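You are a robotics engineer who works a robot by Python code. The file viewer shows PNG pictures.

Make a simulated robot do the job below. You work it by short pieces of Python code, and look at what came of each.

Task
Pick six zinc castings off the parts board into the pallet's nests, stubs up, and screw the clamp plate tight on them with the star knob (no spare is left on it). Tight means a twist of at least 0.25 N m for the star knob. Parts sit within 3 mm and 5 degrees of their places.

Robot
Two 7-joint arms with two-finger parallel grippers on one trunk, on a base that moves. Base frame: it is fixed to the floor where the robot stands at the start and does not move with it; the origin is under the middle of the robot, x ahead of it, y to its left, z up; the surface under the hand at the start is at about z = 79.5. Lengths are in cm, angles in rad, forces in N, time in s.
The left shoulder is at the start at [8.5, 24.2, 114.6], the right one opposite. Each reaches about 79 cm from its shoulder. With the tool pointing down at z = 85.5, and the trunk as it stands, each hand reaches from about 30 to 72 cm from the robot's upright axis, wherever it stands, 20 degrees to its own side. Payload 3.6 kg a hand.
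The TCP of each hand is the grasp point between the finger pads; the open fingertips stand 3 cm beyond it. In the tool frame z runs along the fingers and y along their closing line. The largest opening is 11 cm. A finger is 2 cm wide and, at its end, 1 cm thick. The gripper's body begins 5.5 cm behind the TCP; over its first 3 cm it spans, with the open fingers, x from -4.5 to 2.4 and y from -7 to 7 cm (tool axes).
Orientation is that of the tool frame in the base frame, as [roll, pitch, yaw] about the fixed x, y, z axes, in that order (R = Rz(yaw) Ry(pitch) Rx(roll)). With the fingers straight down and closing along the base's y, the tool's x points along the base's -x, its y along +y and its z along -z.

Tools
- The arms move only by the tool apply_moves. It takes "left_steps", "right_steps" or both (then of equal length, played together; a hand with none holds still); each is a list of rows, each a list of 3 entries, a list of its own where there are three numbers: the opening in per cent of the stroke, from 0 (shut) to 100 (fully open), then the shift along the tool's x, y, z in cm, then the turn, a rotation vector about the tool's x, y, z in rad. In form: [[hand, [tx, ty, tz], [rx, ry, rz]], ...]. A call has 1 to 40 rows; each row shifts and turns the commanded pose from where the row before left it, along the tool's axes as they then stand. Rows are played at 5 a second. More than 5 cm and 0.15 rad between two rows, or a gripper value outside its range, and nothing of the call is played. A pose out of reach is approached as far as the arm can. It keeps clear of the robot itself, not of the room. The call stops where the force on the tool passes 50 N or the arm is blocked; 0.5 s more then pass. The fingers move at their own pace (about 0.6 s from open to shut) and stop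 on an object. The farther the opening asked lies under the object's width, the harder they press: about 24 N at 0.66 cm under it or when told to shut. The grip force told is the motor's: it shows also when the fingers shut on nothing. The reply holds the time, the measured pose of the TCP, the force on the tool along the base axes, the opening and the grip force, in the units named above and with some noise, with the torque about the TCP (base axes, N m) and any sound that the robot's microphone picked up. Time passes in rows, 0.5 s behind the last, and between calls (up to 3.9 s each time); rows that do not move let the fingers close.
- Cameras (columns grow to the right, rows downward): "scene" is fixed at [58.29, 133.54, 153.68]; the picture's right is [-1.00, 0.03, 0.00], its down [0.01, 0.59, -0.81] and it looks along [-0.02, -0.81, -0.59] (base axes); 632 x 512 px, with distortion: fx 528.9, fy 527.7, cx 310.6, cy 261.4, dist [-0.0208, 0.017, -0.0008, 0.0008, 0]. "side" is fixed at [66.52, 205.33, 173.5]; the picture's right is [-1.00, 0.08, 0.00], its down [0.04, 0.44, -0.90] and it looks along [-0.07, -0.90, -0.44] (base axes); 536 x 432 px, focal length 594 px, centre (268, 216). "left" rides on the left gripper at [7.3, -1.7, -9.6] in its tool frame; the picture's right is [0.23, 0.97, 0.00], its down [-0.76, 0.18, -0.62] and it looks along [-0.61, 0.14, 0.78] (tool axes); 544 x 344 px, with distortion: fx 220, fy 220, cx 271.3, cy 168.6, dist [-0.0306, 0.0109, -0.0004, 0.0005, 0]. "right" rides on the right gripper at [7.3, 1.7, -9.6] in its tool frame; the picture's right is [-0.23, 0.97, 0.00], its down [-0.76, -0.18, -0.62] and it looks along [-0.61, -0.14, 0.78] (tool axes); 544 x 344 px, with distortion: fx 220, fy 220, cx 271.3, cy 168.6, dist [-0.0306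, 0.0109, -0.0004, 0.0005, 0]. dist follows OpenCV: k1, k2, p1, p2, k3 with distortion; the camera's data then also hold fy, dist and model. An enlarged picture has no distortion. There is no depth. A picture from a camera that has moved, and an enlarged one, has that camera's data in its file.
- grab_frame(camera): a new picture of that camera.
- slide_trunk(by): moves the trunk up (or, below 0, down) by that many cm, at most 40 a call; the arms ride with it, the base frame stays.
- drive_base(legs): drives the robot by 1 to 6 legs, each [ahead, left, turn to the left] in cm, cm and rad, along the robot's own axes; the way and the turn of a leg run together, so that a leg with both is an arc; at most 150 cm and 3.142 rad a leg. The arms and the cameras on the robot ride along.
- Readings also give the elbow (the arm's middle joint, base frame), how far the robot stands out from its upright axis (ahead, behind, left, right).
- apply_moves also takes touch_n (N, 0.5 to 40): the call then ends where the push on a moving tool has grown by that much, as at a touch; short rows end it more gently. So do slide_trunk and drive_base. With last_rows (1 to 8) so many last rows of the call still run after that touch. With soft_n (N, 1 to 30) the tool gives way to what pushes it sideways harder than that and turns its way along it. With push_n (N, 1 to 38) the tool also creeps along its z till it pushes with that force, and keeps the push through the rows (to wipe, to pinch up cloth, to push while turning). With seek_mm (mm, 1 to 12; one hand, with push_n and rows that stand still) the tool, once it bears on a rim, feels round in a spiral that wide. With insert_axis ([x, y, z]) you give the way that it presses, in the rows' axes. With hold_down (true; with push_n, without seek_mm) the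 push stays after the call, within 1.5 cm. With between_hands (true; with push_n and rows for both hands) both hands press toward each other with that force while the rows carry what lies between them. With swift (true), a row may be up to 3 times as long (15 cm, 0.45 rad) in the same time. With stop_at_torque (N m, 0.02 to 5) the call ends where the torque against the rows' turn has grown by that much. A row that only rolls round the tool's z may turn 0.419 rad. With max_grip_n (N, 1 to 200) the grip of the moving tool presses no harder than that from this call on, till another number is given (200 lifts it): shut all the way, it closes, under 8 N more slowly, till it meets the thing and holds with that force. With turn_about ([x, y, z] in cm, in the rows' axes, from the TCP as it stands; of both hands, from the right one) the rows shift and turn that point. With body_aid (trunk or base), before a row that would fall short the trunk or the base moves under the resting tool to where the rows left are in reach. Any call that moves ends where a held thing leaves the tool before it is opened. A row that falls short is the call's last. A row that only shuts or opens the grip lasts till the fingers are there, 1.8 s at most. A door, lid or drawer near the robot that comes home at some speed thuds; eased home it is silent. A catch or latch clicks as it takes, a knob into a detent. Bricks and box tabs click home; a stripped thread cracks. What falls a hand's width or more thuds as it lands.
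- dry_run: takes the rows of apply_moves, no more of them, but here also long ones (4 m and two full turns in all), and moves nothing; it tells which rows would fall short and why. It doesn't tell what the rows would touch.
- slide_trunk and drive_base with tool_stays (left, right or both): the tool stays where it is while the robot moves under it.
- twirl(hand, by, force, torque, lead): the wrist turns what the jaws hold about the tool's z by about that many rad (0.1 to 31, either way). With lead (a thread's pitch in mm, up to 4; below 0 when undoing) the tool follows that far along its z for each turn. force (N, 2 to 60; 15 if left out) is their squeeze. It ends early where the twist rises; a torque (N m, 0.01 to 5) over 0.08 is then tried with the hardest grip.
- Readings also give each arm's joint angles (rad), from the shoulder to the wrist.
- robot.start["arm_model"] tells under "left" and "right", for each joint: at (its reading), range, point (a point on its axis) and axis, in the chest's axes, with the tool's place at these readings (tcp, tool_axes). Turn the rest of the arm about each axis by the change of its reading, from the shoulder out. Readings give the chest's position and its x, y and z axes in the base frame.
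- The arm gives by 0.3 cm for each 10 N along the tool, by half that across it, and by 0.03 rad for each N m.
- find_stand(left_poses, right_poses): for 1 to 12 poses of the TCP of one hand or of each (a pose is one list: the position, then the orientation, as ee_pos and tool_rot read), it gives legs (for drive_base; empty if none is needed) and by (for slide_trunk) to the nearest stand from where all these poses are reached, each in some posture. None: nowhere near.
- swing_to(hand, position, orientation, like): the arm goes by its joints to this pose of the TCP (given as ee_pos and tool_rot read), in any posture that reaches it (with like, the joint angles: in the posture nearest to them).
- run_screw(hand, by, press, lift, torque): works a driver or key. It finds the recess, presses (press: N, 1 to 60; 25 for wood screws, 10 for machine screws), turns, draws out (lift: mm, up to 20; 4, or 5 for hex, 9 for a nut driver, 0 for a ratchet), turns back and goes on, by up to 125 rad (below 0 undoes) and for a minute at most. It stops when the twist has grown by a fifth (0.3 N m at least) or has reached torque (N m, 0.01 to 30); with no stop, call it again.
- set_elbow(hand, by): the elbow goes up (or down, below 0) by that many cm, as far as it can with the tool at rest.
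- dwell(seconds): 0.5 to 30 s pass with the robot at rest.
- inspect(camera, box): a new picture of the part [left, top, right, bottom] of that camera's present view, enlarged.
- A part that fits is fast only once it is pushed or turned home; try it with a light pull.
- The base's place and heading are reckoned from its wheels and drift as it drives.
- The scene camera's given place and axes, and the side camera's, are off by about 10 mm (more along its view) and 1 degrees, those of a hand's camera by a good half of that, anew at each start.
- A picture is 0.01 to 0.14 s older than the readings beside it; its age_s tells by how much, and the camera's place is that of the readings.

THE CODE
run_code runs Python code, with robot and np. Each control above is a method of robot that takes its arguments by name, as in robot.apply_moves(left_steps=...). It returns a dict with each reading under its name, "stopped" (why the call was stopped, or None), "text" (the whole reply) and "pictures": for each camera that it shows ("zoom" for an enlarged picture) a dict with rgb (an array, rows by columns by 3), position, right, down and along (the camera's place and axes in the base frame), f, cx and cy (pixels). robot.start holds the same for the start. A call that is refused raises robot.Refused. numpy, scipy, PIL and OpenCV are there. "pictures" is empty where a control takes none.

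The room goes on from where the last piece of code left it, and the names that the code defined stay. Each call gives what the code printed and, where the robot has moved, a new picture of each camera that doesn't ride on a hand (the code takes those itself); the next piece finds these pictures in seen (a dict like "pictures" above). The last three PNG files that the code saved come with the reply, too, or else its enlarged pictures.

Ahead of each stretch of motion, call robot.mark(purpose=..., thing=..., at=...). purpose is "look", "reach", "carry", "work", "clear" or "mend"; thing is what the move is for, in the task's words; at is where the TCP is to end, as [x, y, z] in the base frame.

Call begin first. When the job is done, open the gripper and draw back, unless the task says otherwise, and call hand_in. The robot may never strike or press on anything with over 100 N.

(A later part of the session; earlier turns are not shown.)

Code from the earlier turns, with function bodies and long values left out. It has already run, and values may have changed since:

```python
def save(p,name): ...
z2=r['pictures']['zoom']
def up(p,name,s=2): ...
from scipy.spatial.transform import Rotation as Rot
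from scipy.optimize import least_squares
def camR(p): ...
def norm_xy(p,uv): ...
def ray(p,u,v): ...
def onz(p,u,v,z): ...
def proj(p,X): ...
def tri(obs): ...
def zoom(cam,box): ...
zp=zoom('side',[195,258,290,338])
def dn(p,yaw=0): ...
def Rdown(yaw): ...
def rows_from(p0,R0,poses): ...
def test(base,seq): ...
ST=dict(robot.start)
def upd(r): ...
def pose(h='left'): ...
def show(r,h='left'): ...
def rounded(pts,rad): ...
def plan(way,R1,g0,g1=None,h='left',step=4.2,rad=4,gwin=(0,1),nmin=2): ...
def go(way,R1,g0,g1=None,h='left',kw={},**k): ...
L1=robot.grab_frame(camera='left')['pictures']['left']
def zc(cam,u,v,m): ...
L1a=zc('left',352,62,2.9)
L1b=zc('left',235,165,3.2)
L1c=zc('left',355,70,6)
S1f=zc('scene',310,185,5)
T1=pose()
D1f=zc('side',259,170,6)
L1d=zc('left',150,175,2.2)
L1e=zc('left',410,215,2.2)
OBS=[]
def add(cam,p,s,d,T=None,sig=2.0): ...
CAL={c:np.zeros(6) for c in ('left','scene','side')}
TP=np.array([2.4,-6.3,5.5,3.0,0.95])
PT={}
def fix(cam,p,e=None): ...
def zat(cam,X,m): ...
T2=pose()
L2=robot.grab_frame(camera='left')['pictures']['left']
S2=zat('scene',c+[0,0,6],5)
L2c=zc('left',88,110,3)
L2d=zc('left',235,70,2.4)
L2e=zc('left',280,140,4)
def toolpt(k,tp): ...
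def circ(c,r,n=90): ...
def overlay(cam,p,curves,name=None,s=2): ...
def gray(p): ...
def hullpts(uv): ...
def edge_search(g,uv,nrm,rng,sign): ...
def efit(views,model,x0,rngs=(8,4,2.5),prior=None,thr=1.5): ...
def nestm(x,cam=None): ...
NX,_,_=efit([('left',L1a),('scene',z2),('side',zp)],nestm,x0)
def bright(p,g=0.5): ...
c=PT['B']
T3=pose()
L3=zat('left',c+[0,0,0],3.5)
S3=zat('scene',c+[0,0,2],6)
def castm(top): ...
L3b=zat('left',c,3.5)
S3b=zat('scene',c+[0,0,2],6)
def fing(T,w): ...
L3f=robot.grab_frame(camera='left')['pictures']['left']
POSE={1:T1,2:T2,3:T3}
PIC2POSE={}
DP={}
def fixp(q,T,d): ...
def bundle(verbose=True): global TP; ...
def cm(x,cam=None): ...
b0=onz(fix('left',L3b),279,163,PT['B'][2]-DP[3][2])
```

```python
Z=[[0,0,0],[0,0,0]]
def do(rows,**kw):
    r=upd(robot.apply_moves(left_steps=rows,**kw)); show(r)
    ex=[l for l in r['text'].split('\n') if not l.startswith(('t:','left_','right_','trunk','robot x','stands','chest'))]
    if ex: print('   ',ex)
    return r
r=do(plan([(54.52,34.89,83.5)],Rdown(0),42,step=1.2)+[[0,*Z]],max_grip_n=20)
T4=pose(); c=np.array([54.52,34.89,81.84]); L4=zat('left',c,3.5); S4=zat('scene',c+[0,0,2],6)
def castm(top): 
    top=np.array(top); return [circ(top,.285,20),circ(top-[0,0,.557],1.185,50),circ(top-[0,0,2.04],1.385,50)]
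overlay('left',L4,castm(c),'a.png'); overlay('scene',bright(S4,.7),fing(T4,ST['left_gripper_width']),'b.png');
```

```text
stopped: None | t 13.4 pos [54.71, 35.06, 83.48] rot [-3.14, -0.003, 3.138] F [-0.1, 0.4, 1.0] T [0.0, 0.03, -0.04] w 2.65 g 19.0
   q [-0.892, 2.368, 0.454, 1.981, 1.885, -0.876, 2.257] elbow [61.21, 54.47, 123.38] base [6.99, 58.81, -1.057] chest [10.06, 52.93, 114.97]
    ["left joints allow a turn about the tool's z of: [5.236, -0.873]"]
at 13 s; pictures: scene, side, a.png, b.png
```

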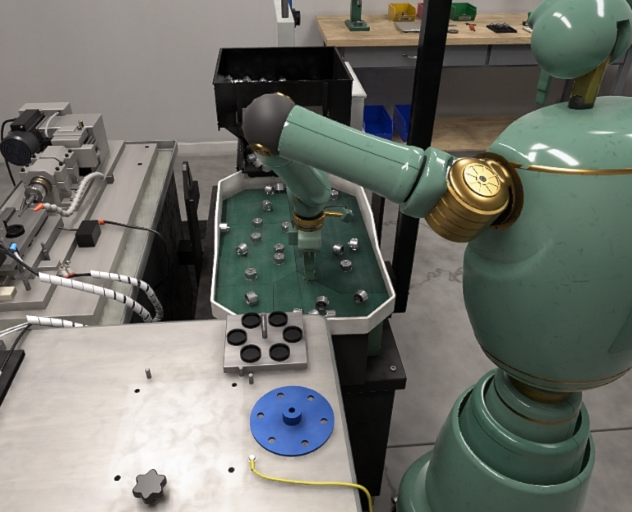

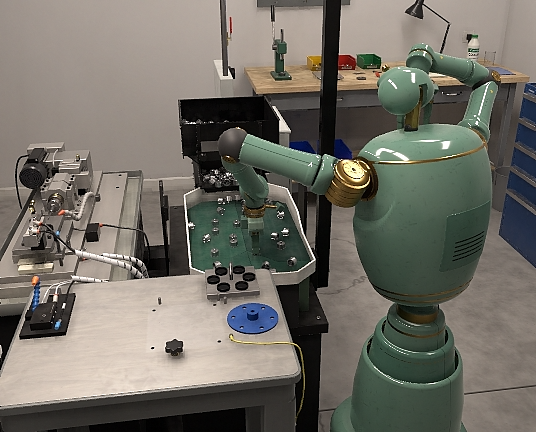

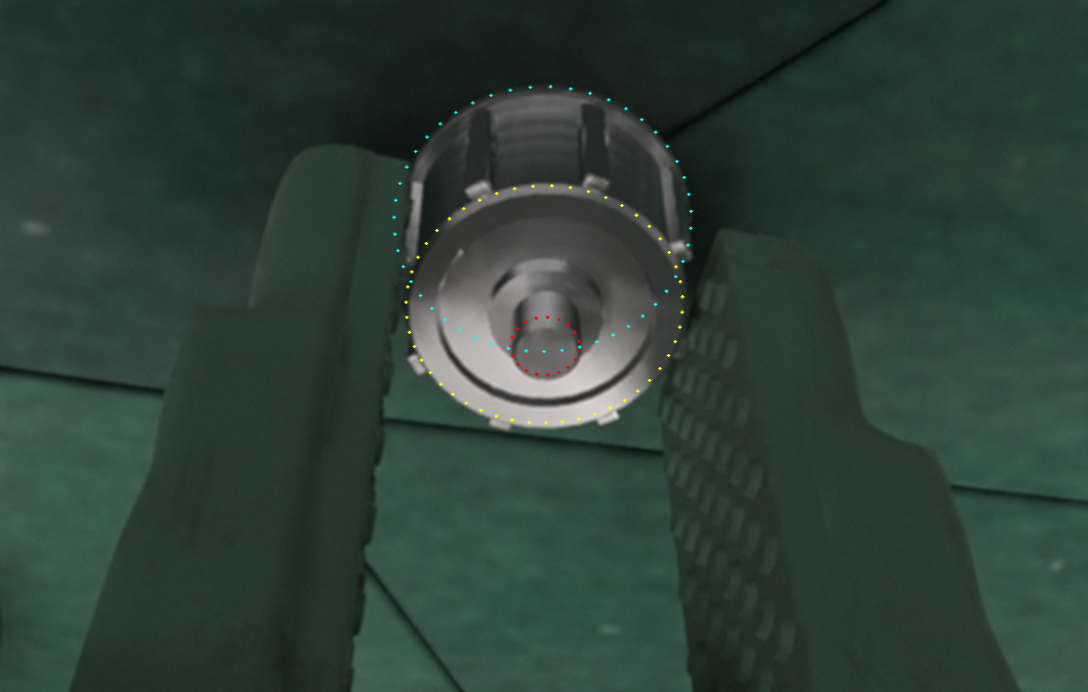

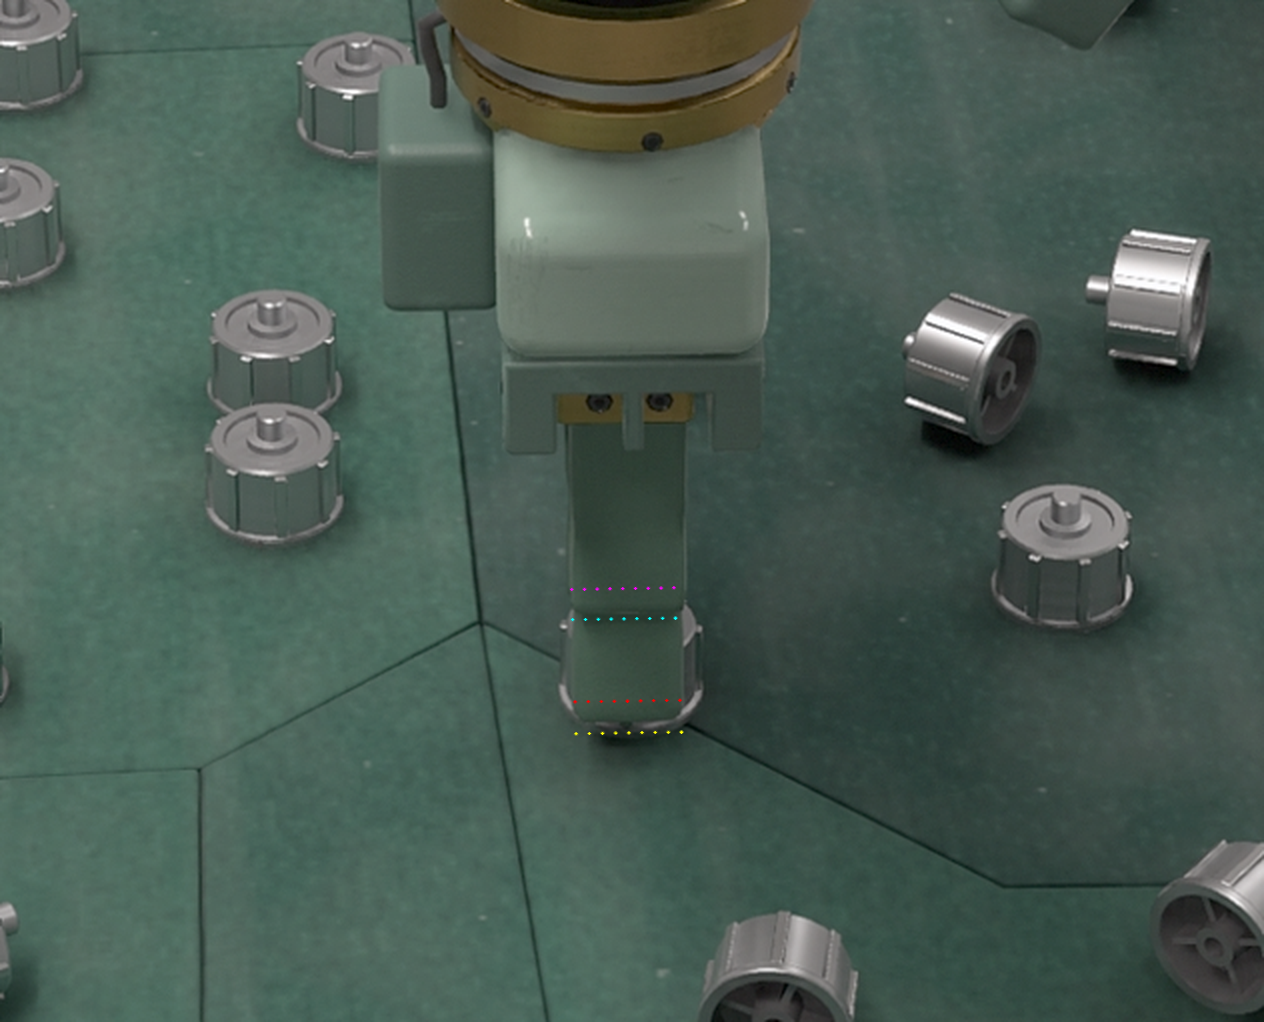

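```python
for T,p in ((T1,L1),(T1,L1a),(T2,L2),(T2,L2c),(T3,L3),(T3,L3b),(T4,L4)):
    print(T[1].inv().apply(p['position']-T[0]),(T[1].inv()*Rot.from_matrix(camR(p))).as_rotvec().round(4).tolist())
L4b=zat('left',c,4)
print(L4b['position'],L4['position'])
def cm(x,cam=None): return [(x[:3]-[0,0,x[4]],x[3],'all',0),(x[:3],x[5],'far',0),(x[:3]-[0,0,x[6]],x[7],'near',-1)]
for p in (L4,L4b,L3b):
    x,e,n=efit([('left',p)],cm,np.r_[c,1.181,.557,.287,2.037,1.382],rngs=(5,3,2),prior=[1,1,1,.001,.001,.001,.001,.001]); print(x[:3],e,n,T4[1].inv().apply(x[:3]-T4[0]))
```

```text
[ 7.391 -1.528 -9.708] [-0.5647, -0.4486, 1.2881]
[ 7.391 -1.528 -9.708] [-0.5647, -0.4486, 1.2881]
[ 7.226 -1.618 -9.644] [-0.5672, -0.4489, 1.2878]
[ 7.236 -1.608 -9.654] [-0.567, -0.4495, 1.2885]
[ 7.234 -1.481 -9.545] [-0.5678, -0.4508, 1.2888]
[ 7.234 -1.481 -9.545] [-0.5678, -0.4508, 1.2888]
[ 7.253 -1.691 -9.656] [-0.5669, -0.4491, 1.2866]
[47.48 33.41 93.16] [47.48 33.41 93.16]
[54.614 34.929 81.773] 0.19530117526275392 132 [ 0.09  -0.128  1.708]
[54.494 34.895 81.972] 0.2367369361377484 132 [ 0.211 -0.163  1.509]
[54.512 34.898 81.843] 0.1776714315129968 139 [ 0.193 -0.16   1.638]
at 13 s; pictures: 071_zoom.png
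```

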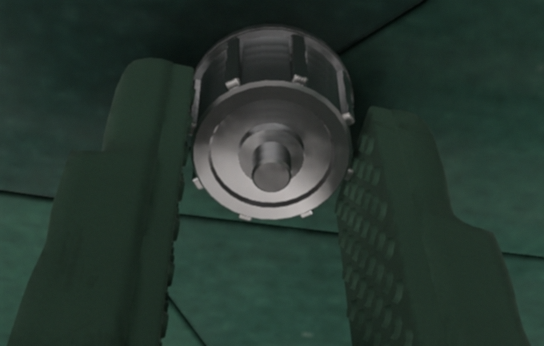

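```python
MP=np.array([7.28,-1.66,-9.62]); MR=Rot.from_rotvec([-0.5666,-0.4495,1.288])
def Tcam(p):
    R=Rot.from_matrix(camR(p))*MR.inv(); return np.array(p['position'])-R.apply(MP),R
POSE={1:Tcam(L1a),2:Tcam(L2c),3:Tcam(L3b)}
OBS=[o if o[6] is None else o[:6]+(POSE[PIC2POSE[id(o[1])]],) for o in OBS if not(o[0]=='left' and o[2]=='A')]
bundle(False)
NX,e,n=efit([('scene',z2),('side',zp)],nestm,NX,prior=[1,1,1,.0001,1,1,1,1,1]); print(NX,e)
for k in ['A','B','C2','D','E','F','G','J1','stud','cMM','hole1']: print(k,PT[k])
for p in (L4,L4b):
    x,e,n=efit([('left',p)],cm,np.r_[c,1.181,.557,.287,2.037,1.382],rngs=(5,3,2),prior=[1,1,1,.001,.001,.001,.001,.001]); T=Tcam(p); print(T[1].inv().apply(x[:3]-T[0]))
PC=np.r_[PT['stud'][:2],87.55]; PA=0.05
def nestxy(k,PC_=None,PA_=None):
    PC_=PC if PC_ is None else PC_; PA_=PA if PA_ is None else PA_
    return np.array([PC_[0]+5*np.cos(PA_+k*np.pi/3),PC_[1]+5*np.sin(PA_+k*np.pi/3)])
n=nestxy(0); p0=pose()[0]; print(n)
robot.mark(purpose='carry',thing='first zinc casting into its nest',at=[float(n[0]),float(n[1]),90.7])
r=do(plan([(p0[0],p0[1],92),(n[0]-4,n[1]-8,95.5),(n[0],n[1],95.5),(n[0],n[1],92.6)],Rdown(0),0,rad=[6,4,2.5]))
L5=robot.grab_frame(camera='left')['pictures']['left']; L5z=zc('left',272,85,2); S5=zat('scene',np.r_[n,89],6)
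def palm(PC,PA): return [circ(np.r_[nestxy(k,PC,PA),PC[2]],1.8,50) for k in range(6)]
overlay('left',bright(L5z,.7),palm(PC,PA),'a.png'); overlay('scene',bright(S5,.7),palm(PC,PA)+fing(Tcam(L5),2.65),'b.png'); print(Tcam(L5)[0])
```

```text
Traceback (most recent call last):
  File "code22", line 6, in <module>
    bundle(False)
    ~~~~~~^^^^^^^
  File "code19", line 22, in bundle
    zi=[25+3*names.index(k) for k in ['A','B','C','C2','D','E','F','G']]
             ~~~~~~~~~~~^^^
ValueError: 'A' is not in list
at 13 s; pictures: none, as the robot has not moved
```

```python
add('left',L1b,2,dict(A=(52,52)),None,8)
bundle(False)
NX,e,n=efit([('scene',z2),('side',zp)],nestm,NX,prior=[1,1,1,.0001,1,1,1,1,1]); print(NX,e)
for k in ['A','B','C2','D','E','F','G','J1','stud','cMM','hole1']: print(k,PT[k])
for p in (L4,L4b):
    x,e,n=efit([('left',p)],cm,np.r_[c,1.181,.557,.287,2.037,1.382],rngs=(5,3,2),prior=[1,1,1,.001,.001,.001,.001,.001]); T=Tcam(p); print(T[1].inv().apply(x[:3]-T[0]))
PC=np.r_[PT['stud'][:2],87.55]; PA=0.05
def nestxy(k,PC_=None,PA_=None):
    PC_=PC if PC_ is None else PC_; PA_=PA if PA_ is None else PA_
    return np.array([PC_[0]+5*np.cos(PA_+k*np.pi/3),PC_[1]+5*np.sin(PA_+k*np.pi/3)])
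n=nestxy(0); p0=pose()[0]; print(n); assert np.linalg.norm(n-[68.4,62.5])<0.6
robot.mark(purpose='carry',thing='first zinc casting into its nest',at=[float(n[0]),float(n[1]),90.7])
r=do(plan([(p0[0],p0[1],92),(n[0]-3,n[1]-10,96),(n[0],n[1],95.5),(n[0],n[1],92.6)],Rdown(0),0,rad=[6,4,2.5]))
L5=robot.grab_frame(camera='left')['pictures']['left']; L5z=zc('left',272,85,2); S5=zat('scene',np.r_[n,89],6)
def palm(PC,PA): return [circ(np.r_[nestxy(k,PC,PA),PC[2]],1.8,50) for k in range(6)]
overlay('left',bright(L5z,.7),palm(PC,PA),'a.png'); overlay('scene',bright(S5,.7),palm(PC,PA)+fing(Tcam(L5),2.65),'b.png'); print(Tcam(L5)[0])
```

```text
left [-0.226 -0.17   0.593] [ 0.222 -0.497 -0.356] sd [0.033 0.059 0.052] [0.228 0.149 0.148]
scene [0.323 0.194 1.796] [1.268 0.553 0.057] sd [0.367 0.304 0.41 ] [0.159 0.191 0.194]
side [0.486 0.02  0.256] [0.818 0.457 0.758] sd [0.774 0.86  0.728] [0.294 0.257 0.196]
tool [ 2.296 -6.281  4.559  2.503  0.941] rms 0.4149757363909422
pose 1 [-0.027 -0.007 -0.041  0.     0.001 -0.001]
pose 2 [-0.062  0.046 -0.066  0.001  0.    -0.   ]
pose 3 [ 0.096 -0.031  0.124 -0.001 -0.001  0.001]
[63.474 62.291 87.581  4.979  0.047  1.824  1.822  0.859  0.917] 0.24466097900275618
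A [45.961 31.896 81.917]
B [54.637 34.953 81.919]
C2 [61.584 28.723 81.913]
D [68.018 34.677 81.923]
E [61.634 24.6   81.906]
F [67.579 19.332 81.918]
G [59.899 14.34  81.915]
J1 [57.48  32.595 79.577]
stud [63.461 62.361 92.317]
cMM [56.724 55.338 86.691]
hole1 [68.317 71.753 84.973]
[ 0.194 -0.028  1.692]
[ 0.238 -0.044  1.561]
[68.454 62.611]
stopped: None | t 16.2 pos [68.09, 62.69, 92.72] rot [3.137, 0.0, -3.139] F [-0.2, 0.5, -0.9] T [0.02, -0.01, -0.01] w 2.65 g 18.8
   q [0.689, 2.14, -1.077, 2.056, 2.143, -1.101, 1.333] elbow [53.54, 81.49, 128.1] base [6.99, 58.81, -1.057] chest [10.21, 52.9, 115.06]
    ["left joints allow a turn about the tool's z of: [4.538, -2.443]"]
[68.098 62.778 92.734]
at 16 s; pictures: scene, side, a.png, b.png
```

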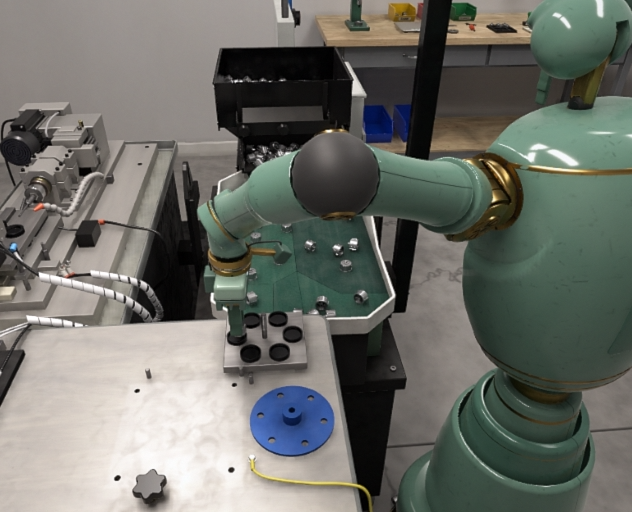

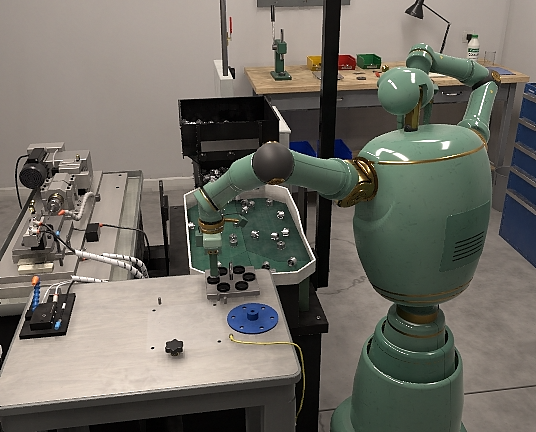

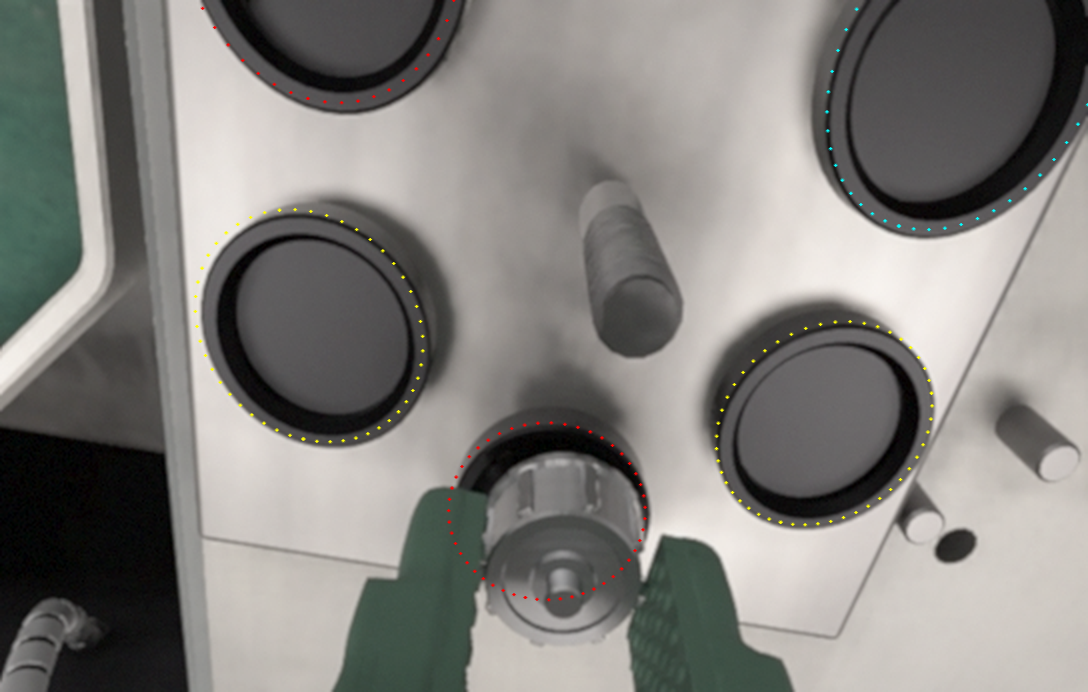

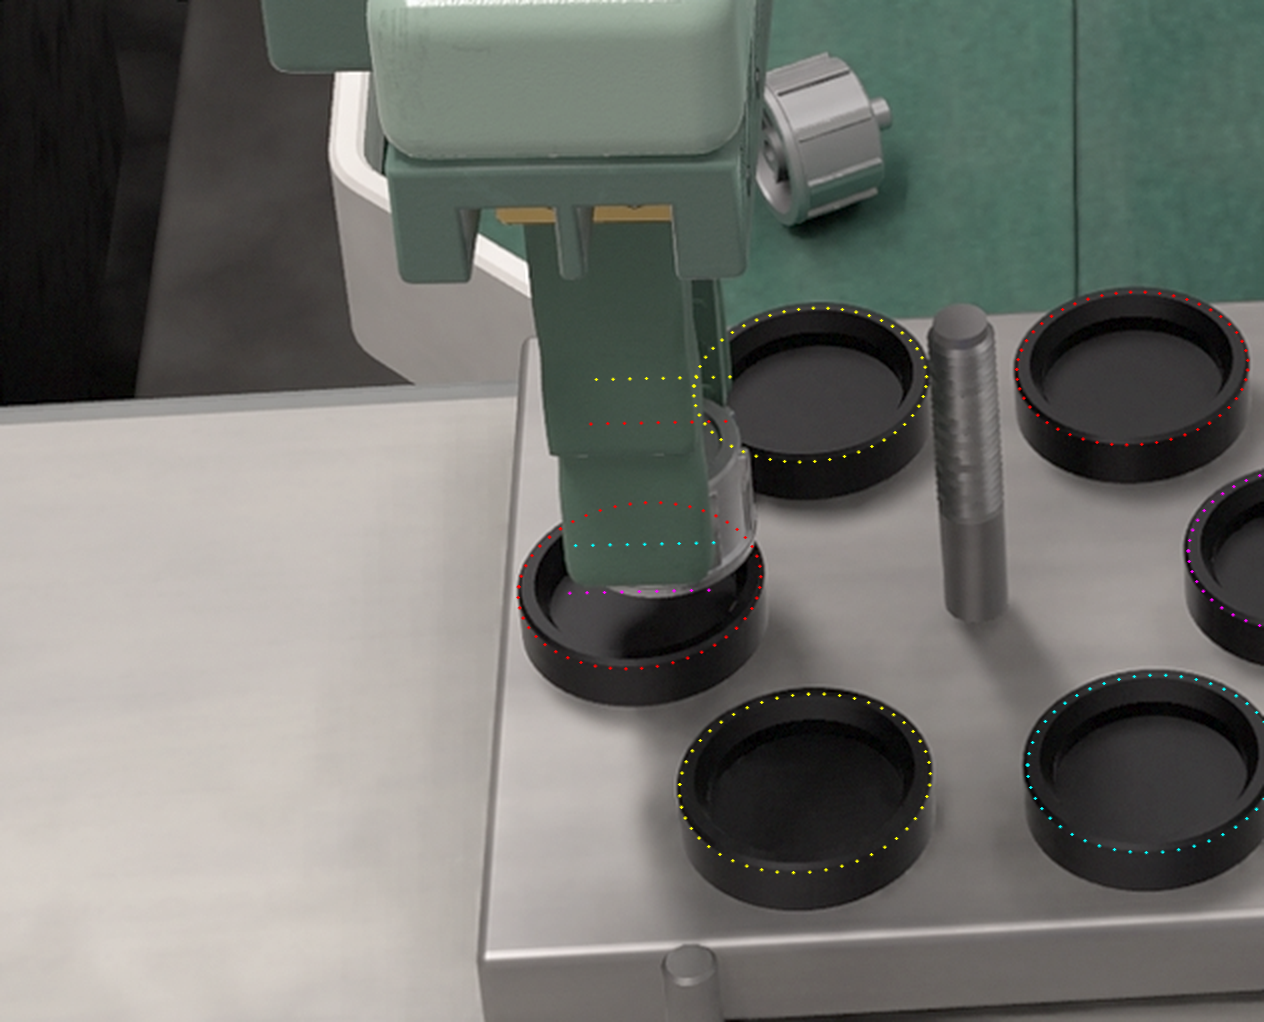

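```python
POSE[5]=Tcam(L5z); PIC2POSE[id(L5z)]=5; PIC2POSE[id(S5)]=5
add('left',L5z,2,dict(stud=(641,318),pin1=(923,527),pin2=(1058,463),hole1=(955,545),cPP=(837,637),cPM=(203,537)))
add('scene',S5,2,dict(stud=(960,323),pin1=(689,963),cPP=(483,960),cPM=(527,341)))
add('scene',S5,2,{'oP2.65':(637,584)},POSE[5],3)
bundle(False); print(PT['stud'],PT['cPP'],PT['hole1'])
def pm(x,cam=None):
    out=[]
    for k in range(6):
        c=np.r_[nestxy(k,x[:3],x[3]),x[2]]; out+=[(c,x[4],'far',1)]
    return out
def pm2(x,cam=None):
    out=[]
    for k in range(6):
        c=np.r_[nestxy(k,x[:3],x[3]),x[2]]; out+=[(c,x[4],'far',1),(c-[0,0,x[5]],x[4],'near',1)]
    return out
for p in (L5,L5z,L1a):
    print('hand',efit([('left',p)],pm,np.r_[PC,PA,1.8],rngs=(8,4,2),thr=5), efit([('left',p)],pm2,np.r_[PC,PA,1.8,.88],rngs=(8,4,2),thr=4))
xs=efit([('scene',z2)],pm2,np.r_[PC,PA,1.8,.88],rngs=(8,4,2),thr=4); print('scene',xs)
T=Tcam(L5z); c0=T[0]+T[1].apply([.2,0,1.62]); L5c=zat('left',c0,5)
x,e,n=efit([('left',L5c)],cm,np.r_[c0,1.2,.557,.287,2.037,1.382],rngs=(6,3,2),prior=[1,1,.01,1,1,.001,1,.001]); print('cast',x,e,n)
overlay('left',bright(L5c,.7),castm(x[:3]),'a.png'); overlay('scene',bright(S5,.7),castm(x[:3]+DP[5][:3]),'b.png');
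```

```text
left [-0.225 -0.183  0.585] [ 0.19  -0.485 -0.365] sd [0.03  0.053 0.049] [0.202 0.141 0.14 ]
scene [0.364 0.184 1.874] [1.263 0.532 0.071] sd [0.324 0.247 0.347] [0.133 0.176 0.177]
side [0.308 0.355 0.406] [0.939 0.524 0.781] sd [0.699 0.724 0.617] [0.249 0.236 0.183]
tool [ 2.312 -6.283  4.556  2.501  0.943] rms 0.4141992556700879
pose 1 [-0.032  0.019 -0.038  0.     0.001 -0.002]
pose 2 [-0.057  0.056 -0.059  0.001  0.    -0.   ]
pose 3 [ 0.105 -0.02   0.129 -0.001 -0.001  0.001]
pose 5 [-0.009 -0.046 -0.011  0.     0.     0.   ]
[63.446 62.393 92.375] [70.17  69.351 86.743] [68.296 71.763 85.013]
hand (array([63.537, 62.459, 87.41 ,  0.051,  1.839]), 0.21857835274683202, 118) (array([63.548, 62.46 , 87.416,  0.051,  1.831,  0.816]), 0.24873030398316331, 241)
hand (array([63.549, 62.454, 87.467,  0.051,  1.827]), 0.20600514025064726, 103) (array([63.551, 62.454, 87.445,  0.051,  1.836,  0.847]), 0.23290104078896967, 202)
hand (array([63.607, 62.348, 87.442,  0.049,  1.837]), 0.02228033017631504, 200) (array([63.601, 62.347, 87.471,  0.05 ,  1.83 ,  0.825]), 0.22553404731781385, 400)
scene (array([63.494, 61.94 , 87.273,  0.047,  1.834,  0.855]), 0.24066615856035764, 406)
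cast [67.897 62.748 91.113  1.172  0.512  0.287  2.115  1.382] 0.3541688646553901 119
at 16 s; pictures: a.png, b.png
```

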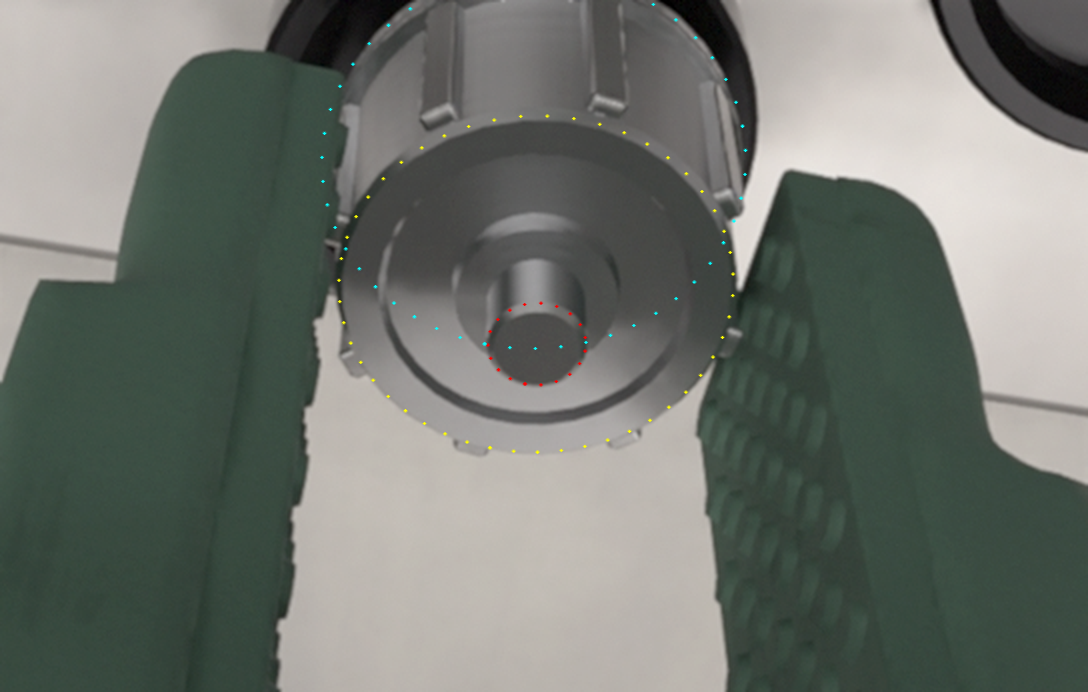

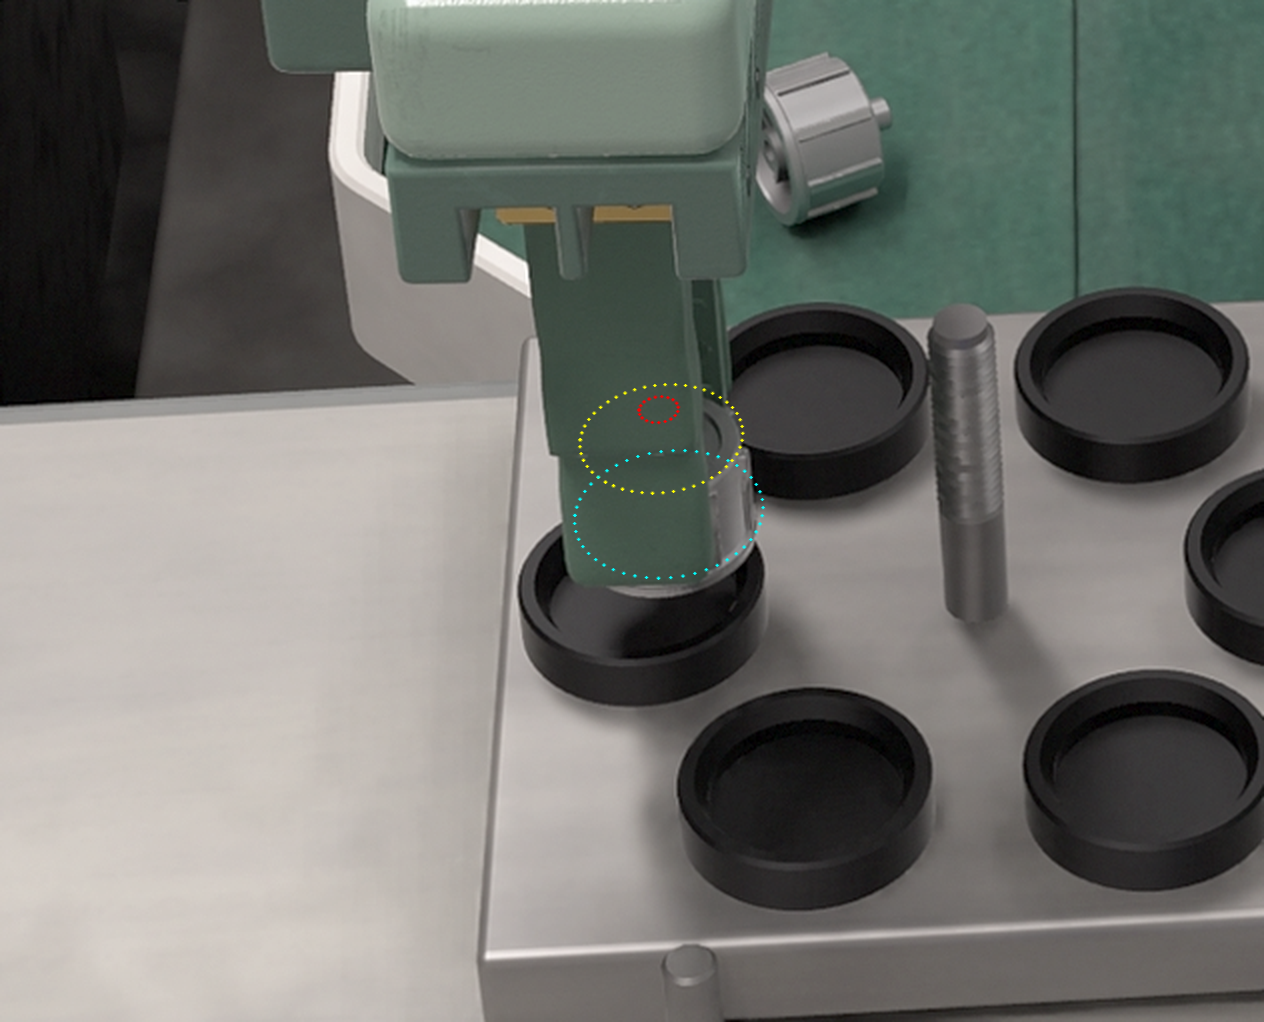

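```python
def look():
    p=robot.grab_frame(camera='left')['pictures']['left']; return p
def pose(h='left'):
    if h=='left': return Tcam(look())
    return np.array(ST[h+'_ee_pos'],float),Rot.from_euler('xyz',ST[h+'_tool_rot'])
def rel(ds,g,R1=None):
    p,R=pose(); q=p.copy(); poses=[]
    for i,d in enumerate(ds):
        q=q+np.array(d,float); poses.append((g[i] if hasattr(g,'__len__') else g,q,R if R1 is None else R1))
    return rows_from(p,R,poses)
r=do(rel([(.40,-.06,-.45),(.06,-.01,-.5),(0,0,-.45),(0,0,-.3),(0,0,-.25)],0)+[[0,*Z]]*2,touch_n=6)
L6=zc('left',272,120,3); S6=zat('scene',np.r_[nestxy(0),89],6); up(bright(L6,.7),'a.png'); up(bright(S6,.7),'b.png'); print(pose()[0])
```

```text
stopped: stopped in row 5 (left hand): the force on the tool changed by as much as was asked; the commanded pose now lies on the row's line, as far along as the tool got | t 17.8 pos [68.52, 62.75, 91.18] rot [3.137, -0.002, -3.139] F [-0.7, 1.0, 1.8] T [0.05, 0.04, 0.0] w 2.65 g 19.3
   q [0.698, 2.093, -1.101, 2.03, 2.101, -1.094, 1.344] elbow [54.25, 81.62, 126.63] base [6.99, 58.81, -1.057] chest [10.18, 52.9, 115.04]
    ["left joints allow a turn about the tool's z of: [4.538, -2.443]", "stopped in row 5 (left hand): the force on the tool changed by as much as was asked; the commanded pose now lies on the row's line, as far along as the tool got"]
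[68.664 62.557 91.251]
at 18 s; pictures: scene, side, a.png, b.png
```

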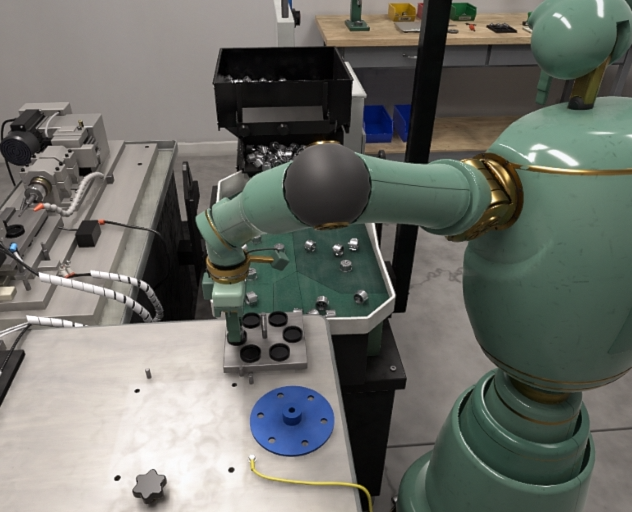

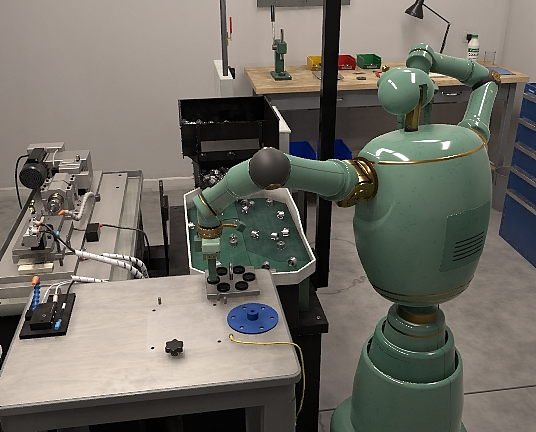

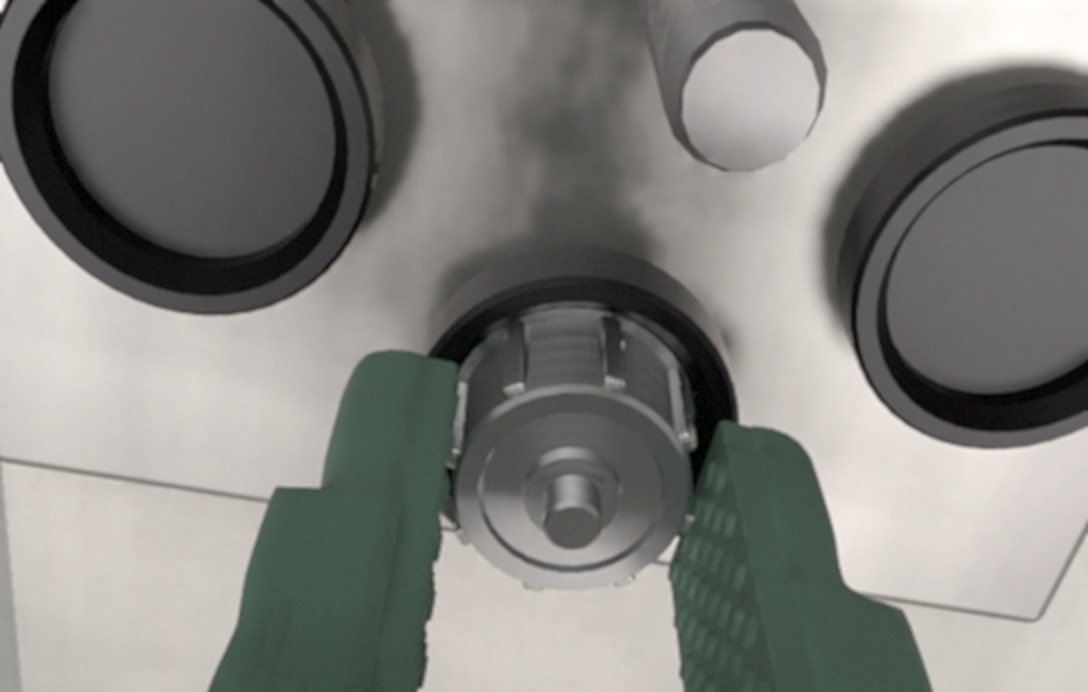

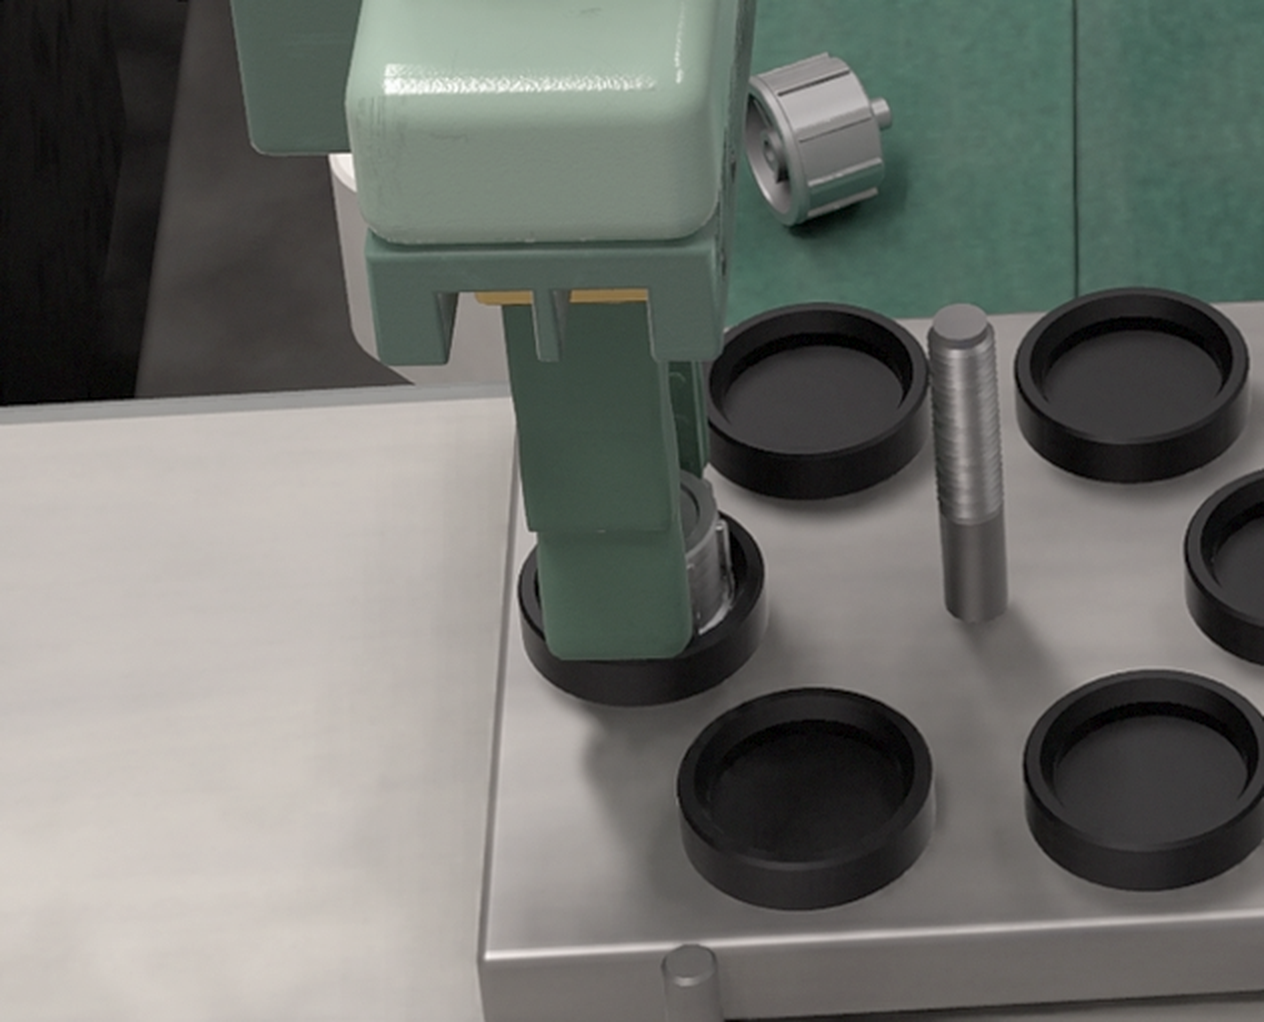

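```python
L6w=zc('left',272,85,2); L6f=look()
for p in (L6w,L6f):
    xp,e,n=efit([('left',p)],pm,np.r_[PC,PA,1.82],rngs=(8,4,2),thr=5); print(xp,e,n,nestxy(0,xp[:3],xp[3]))
T=Tcam(L6); c0=T[0]+T[1].apply([.1,0,1.8])
def cm(x,cam=None): return [(x[:3]-[0,0,x[4]],x[3],'all',0),(x[:3],x[5],'far',0)]
x,e,n=efit([('left',L6)],cm,np.r_[c0,1.2,.53,.287],rngs=(6,3,2),prior=[1,1,.001,1,1,.01]); print('cast',x,e,n,T[1].inv().apply(x[:3]-T[0]))
T_=Tcam(L5c); x5,e,n=efit([('left',L5c)],cm,np.r_[T_[0]+T_[1].apply([.1,0,1.8]),1.2,.53,.287],rngs=(6,3,2),prior=[1,1,.001,1,1,.01]); print('before',x5,T_[1].inv().apply(x5[:3]-T_[0]))
# nest interior from two views
xp=efit([('left',L6w)],pm,np.r_[PC,PA,1.82],rngs=(8,4,2),thr=5)[0]
cur=[]
for k in (0,1,5):
    c_=np.r_[nestxy(k,xp[:3],xp[3]),xp[2]]; cur+=[circ(c_,1.83,60),circ(c_,1.6,60),circ(c_-[0,0,.45],1.44,60),circ(c_-[0,0,.85],1.44,60)]
overlay('left',bright(L6,.6),cur,'a.png')
cur=[]; xq=xs[0]
for k in (1,2,4,5):
    c_=np.r_[nestxy(k,xq[:3],xq[3]),xq[2]]; cur+=[circ(c_,1.83,40),circ(c_,1.6,40),circ(c_-[0,0,.45],1.44,40),circ(c_-[0,0,.85],1.44,40)]
overlay('scene',bright(S6,.5),cur,'b.png');
```

```text
[63.66  62.369 87.531  0.049  1.826] 0.2332512948121915 94 [68.654 62.614]
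[63.661 62.368 87.507  0.049  1.82 ] 0.23427879354766853 111 [68.655 62.614]
cast [68.584 62.56  89.451  1.19   0.516  0.29 ] 0.20970781562692956 102 [ 0.083 -0.004  1.8  ]
before [68.007 62.778 90.934  1.192  0.514  0.295] [ 0.094 -0.002  1.8  ]
at 18 s; pictures: a.png, b.png
```

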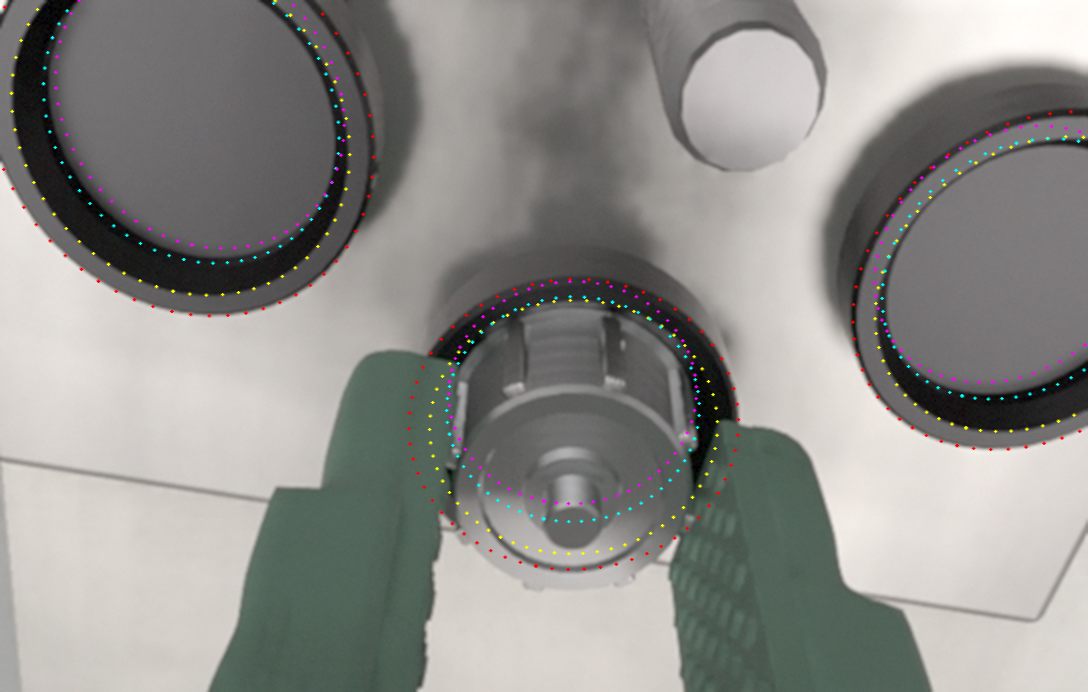

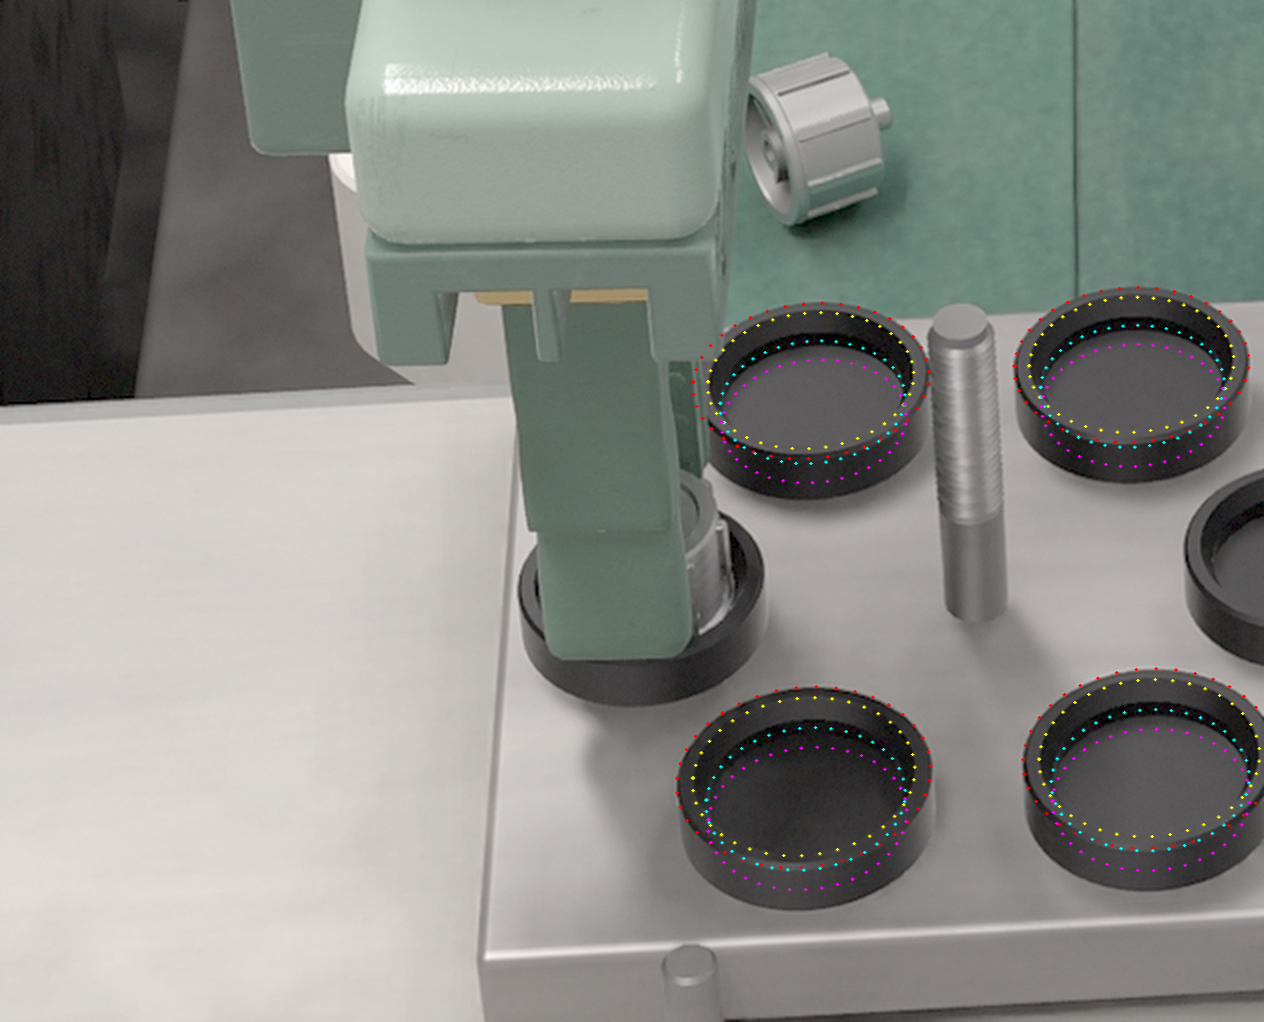

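```python
def release_and_reach(c,name,yaw=0,zup=94.5):
    p0=pose()[0]
    robot.mark(purpose='clear',thing='zinc casting in its nest',at=[float(p0[0]),float(p0[1]),float(p0[2])])
    do([[40,*Z]])
    robot.mark(purpose='reach',thing=name,at=[float(c[0]),float(c[1]),83.4])
    d=np.array(c[:2])-p0[:2]; f=(p0[1]-50)/(p0[1]-c[1]); m=p0[:2]+d*f
    return do(plan([(p0[0],p0[1],zup),(m[0],m[1],zup-1),(c[0],c[1],89.5),(c[0],c[1],85.6)],Rdown(yaw),40,rad=[1.8,5,3]))
def find_cast(c,z=81.9,name='a.png'):
    p=zat('left',np.r_[c[:2],z],3.5)
    x,e,n=efit([('left',p)],cm,np.r_[c[:2],z,1.19,.53,.288],rngs=(22,12,6,3,2),prior=[1,1,.001,.0002,.0002,.0002])
    overlay('left',p,castm(x[:3]),name); print('casting at',x[:3],'fit',round(e,2),n,'hand',Tcam(p)[0]); return x[:3],e
r=release_and_reach(PT['D'],'second zinc casting')
cD,e=find_cast(PT['D'])
up(bright(zat('scene',PC,6),.7),'b.png'); up(zat('scene',PT['D']+[0,0,2],6),'c.png')
```

```text
stopped: None | t 18.9 pos [68.56, 62.79, 91.2] rot [3.137, -0.002, -3.139] F [1.0, 0.8, -0.3] T [-0.03, -0.04, 0.01] w 4.34 g 0.2
   q [0.7, 2.094, -1.103, 2.03, 2.103, -1.094, 1.342] elbow [54.34, 81.45, 126.83] base [6.99, 58.81, -1.057] chest [10.2, 52.89, 115.04]
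    ["left joints allow a turn about the tool's z of: [4.538, -2.443]"]
stopped: None | t 21.7 pos [68.04, 34.8, 85.54] rot [-3.14, -0.002, -3.138] F [-0.2, 0.0, 0.3] T [-0.01, -0.02, -0.01] w 4.34 g 0.0
   q [0.822, 0.913, -0.501, 1.573, 1.845, -2.241, 2.175] elbow [59.79, 62.45, 99.78] base [6.99, 58.81, -1.057] chest [10.15, 52.84, 114.86]
    ["left joints allow a turn about the tool's z of: [5.411, -0.873]"]
casting at [68.154 34.514 81.9  ] fit 0.3 107 hand [68.163 34.807 85.597]
at 22 s; pictures: scene, side, a.png, b.png, c.png
```

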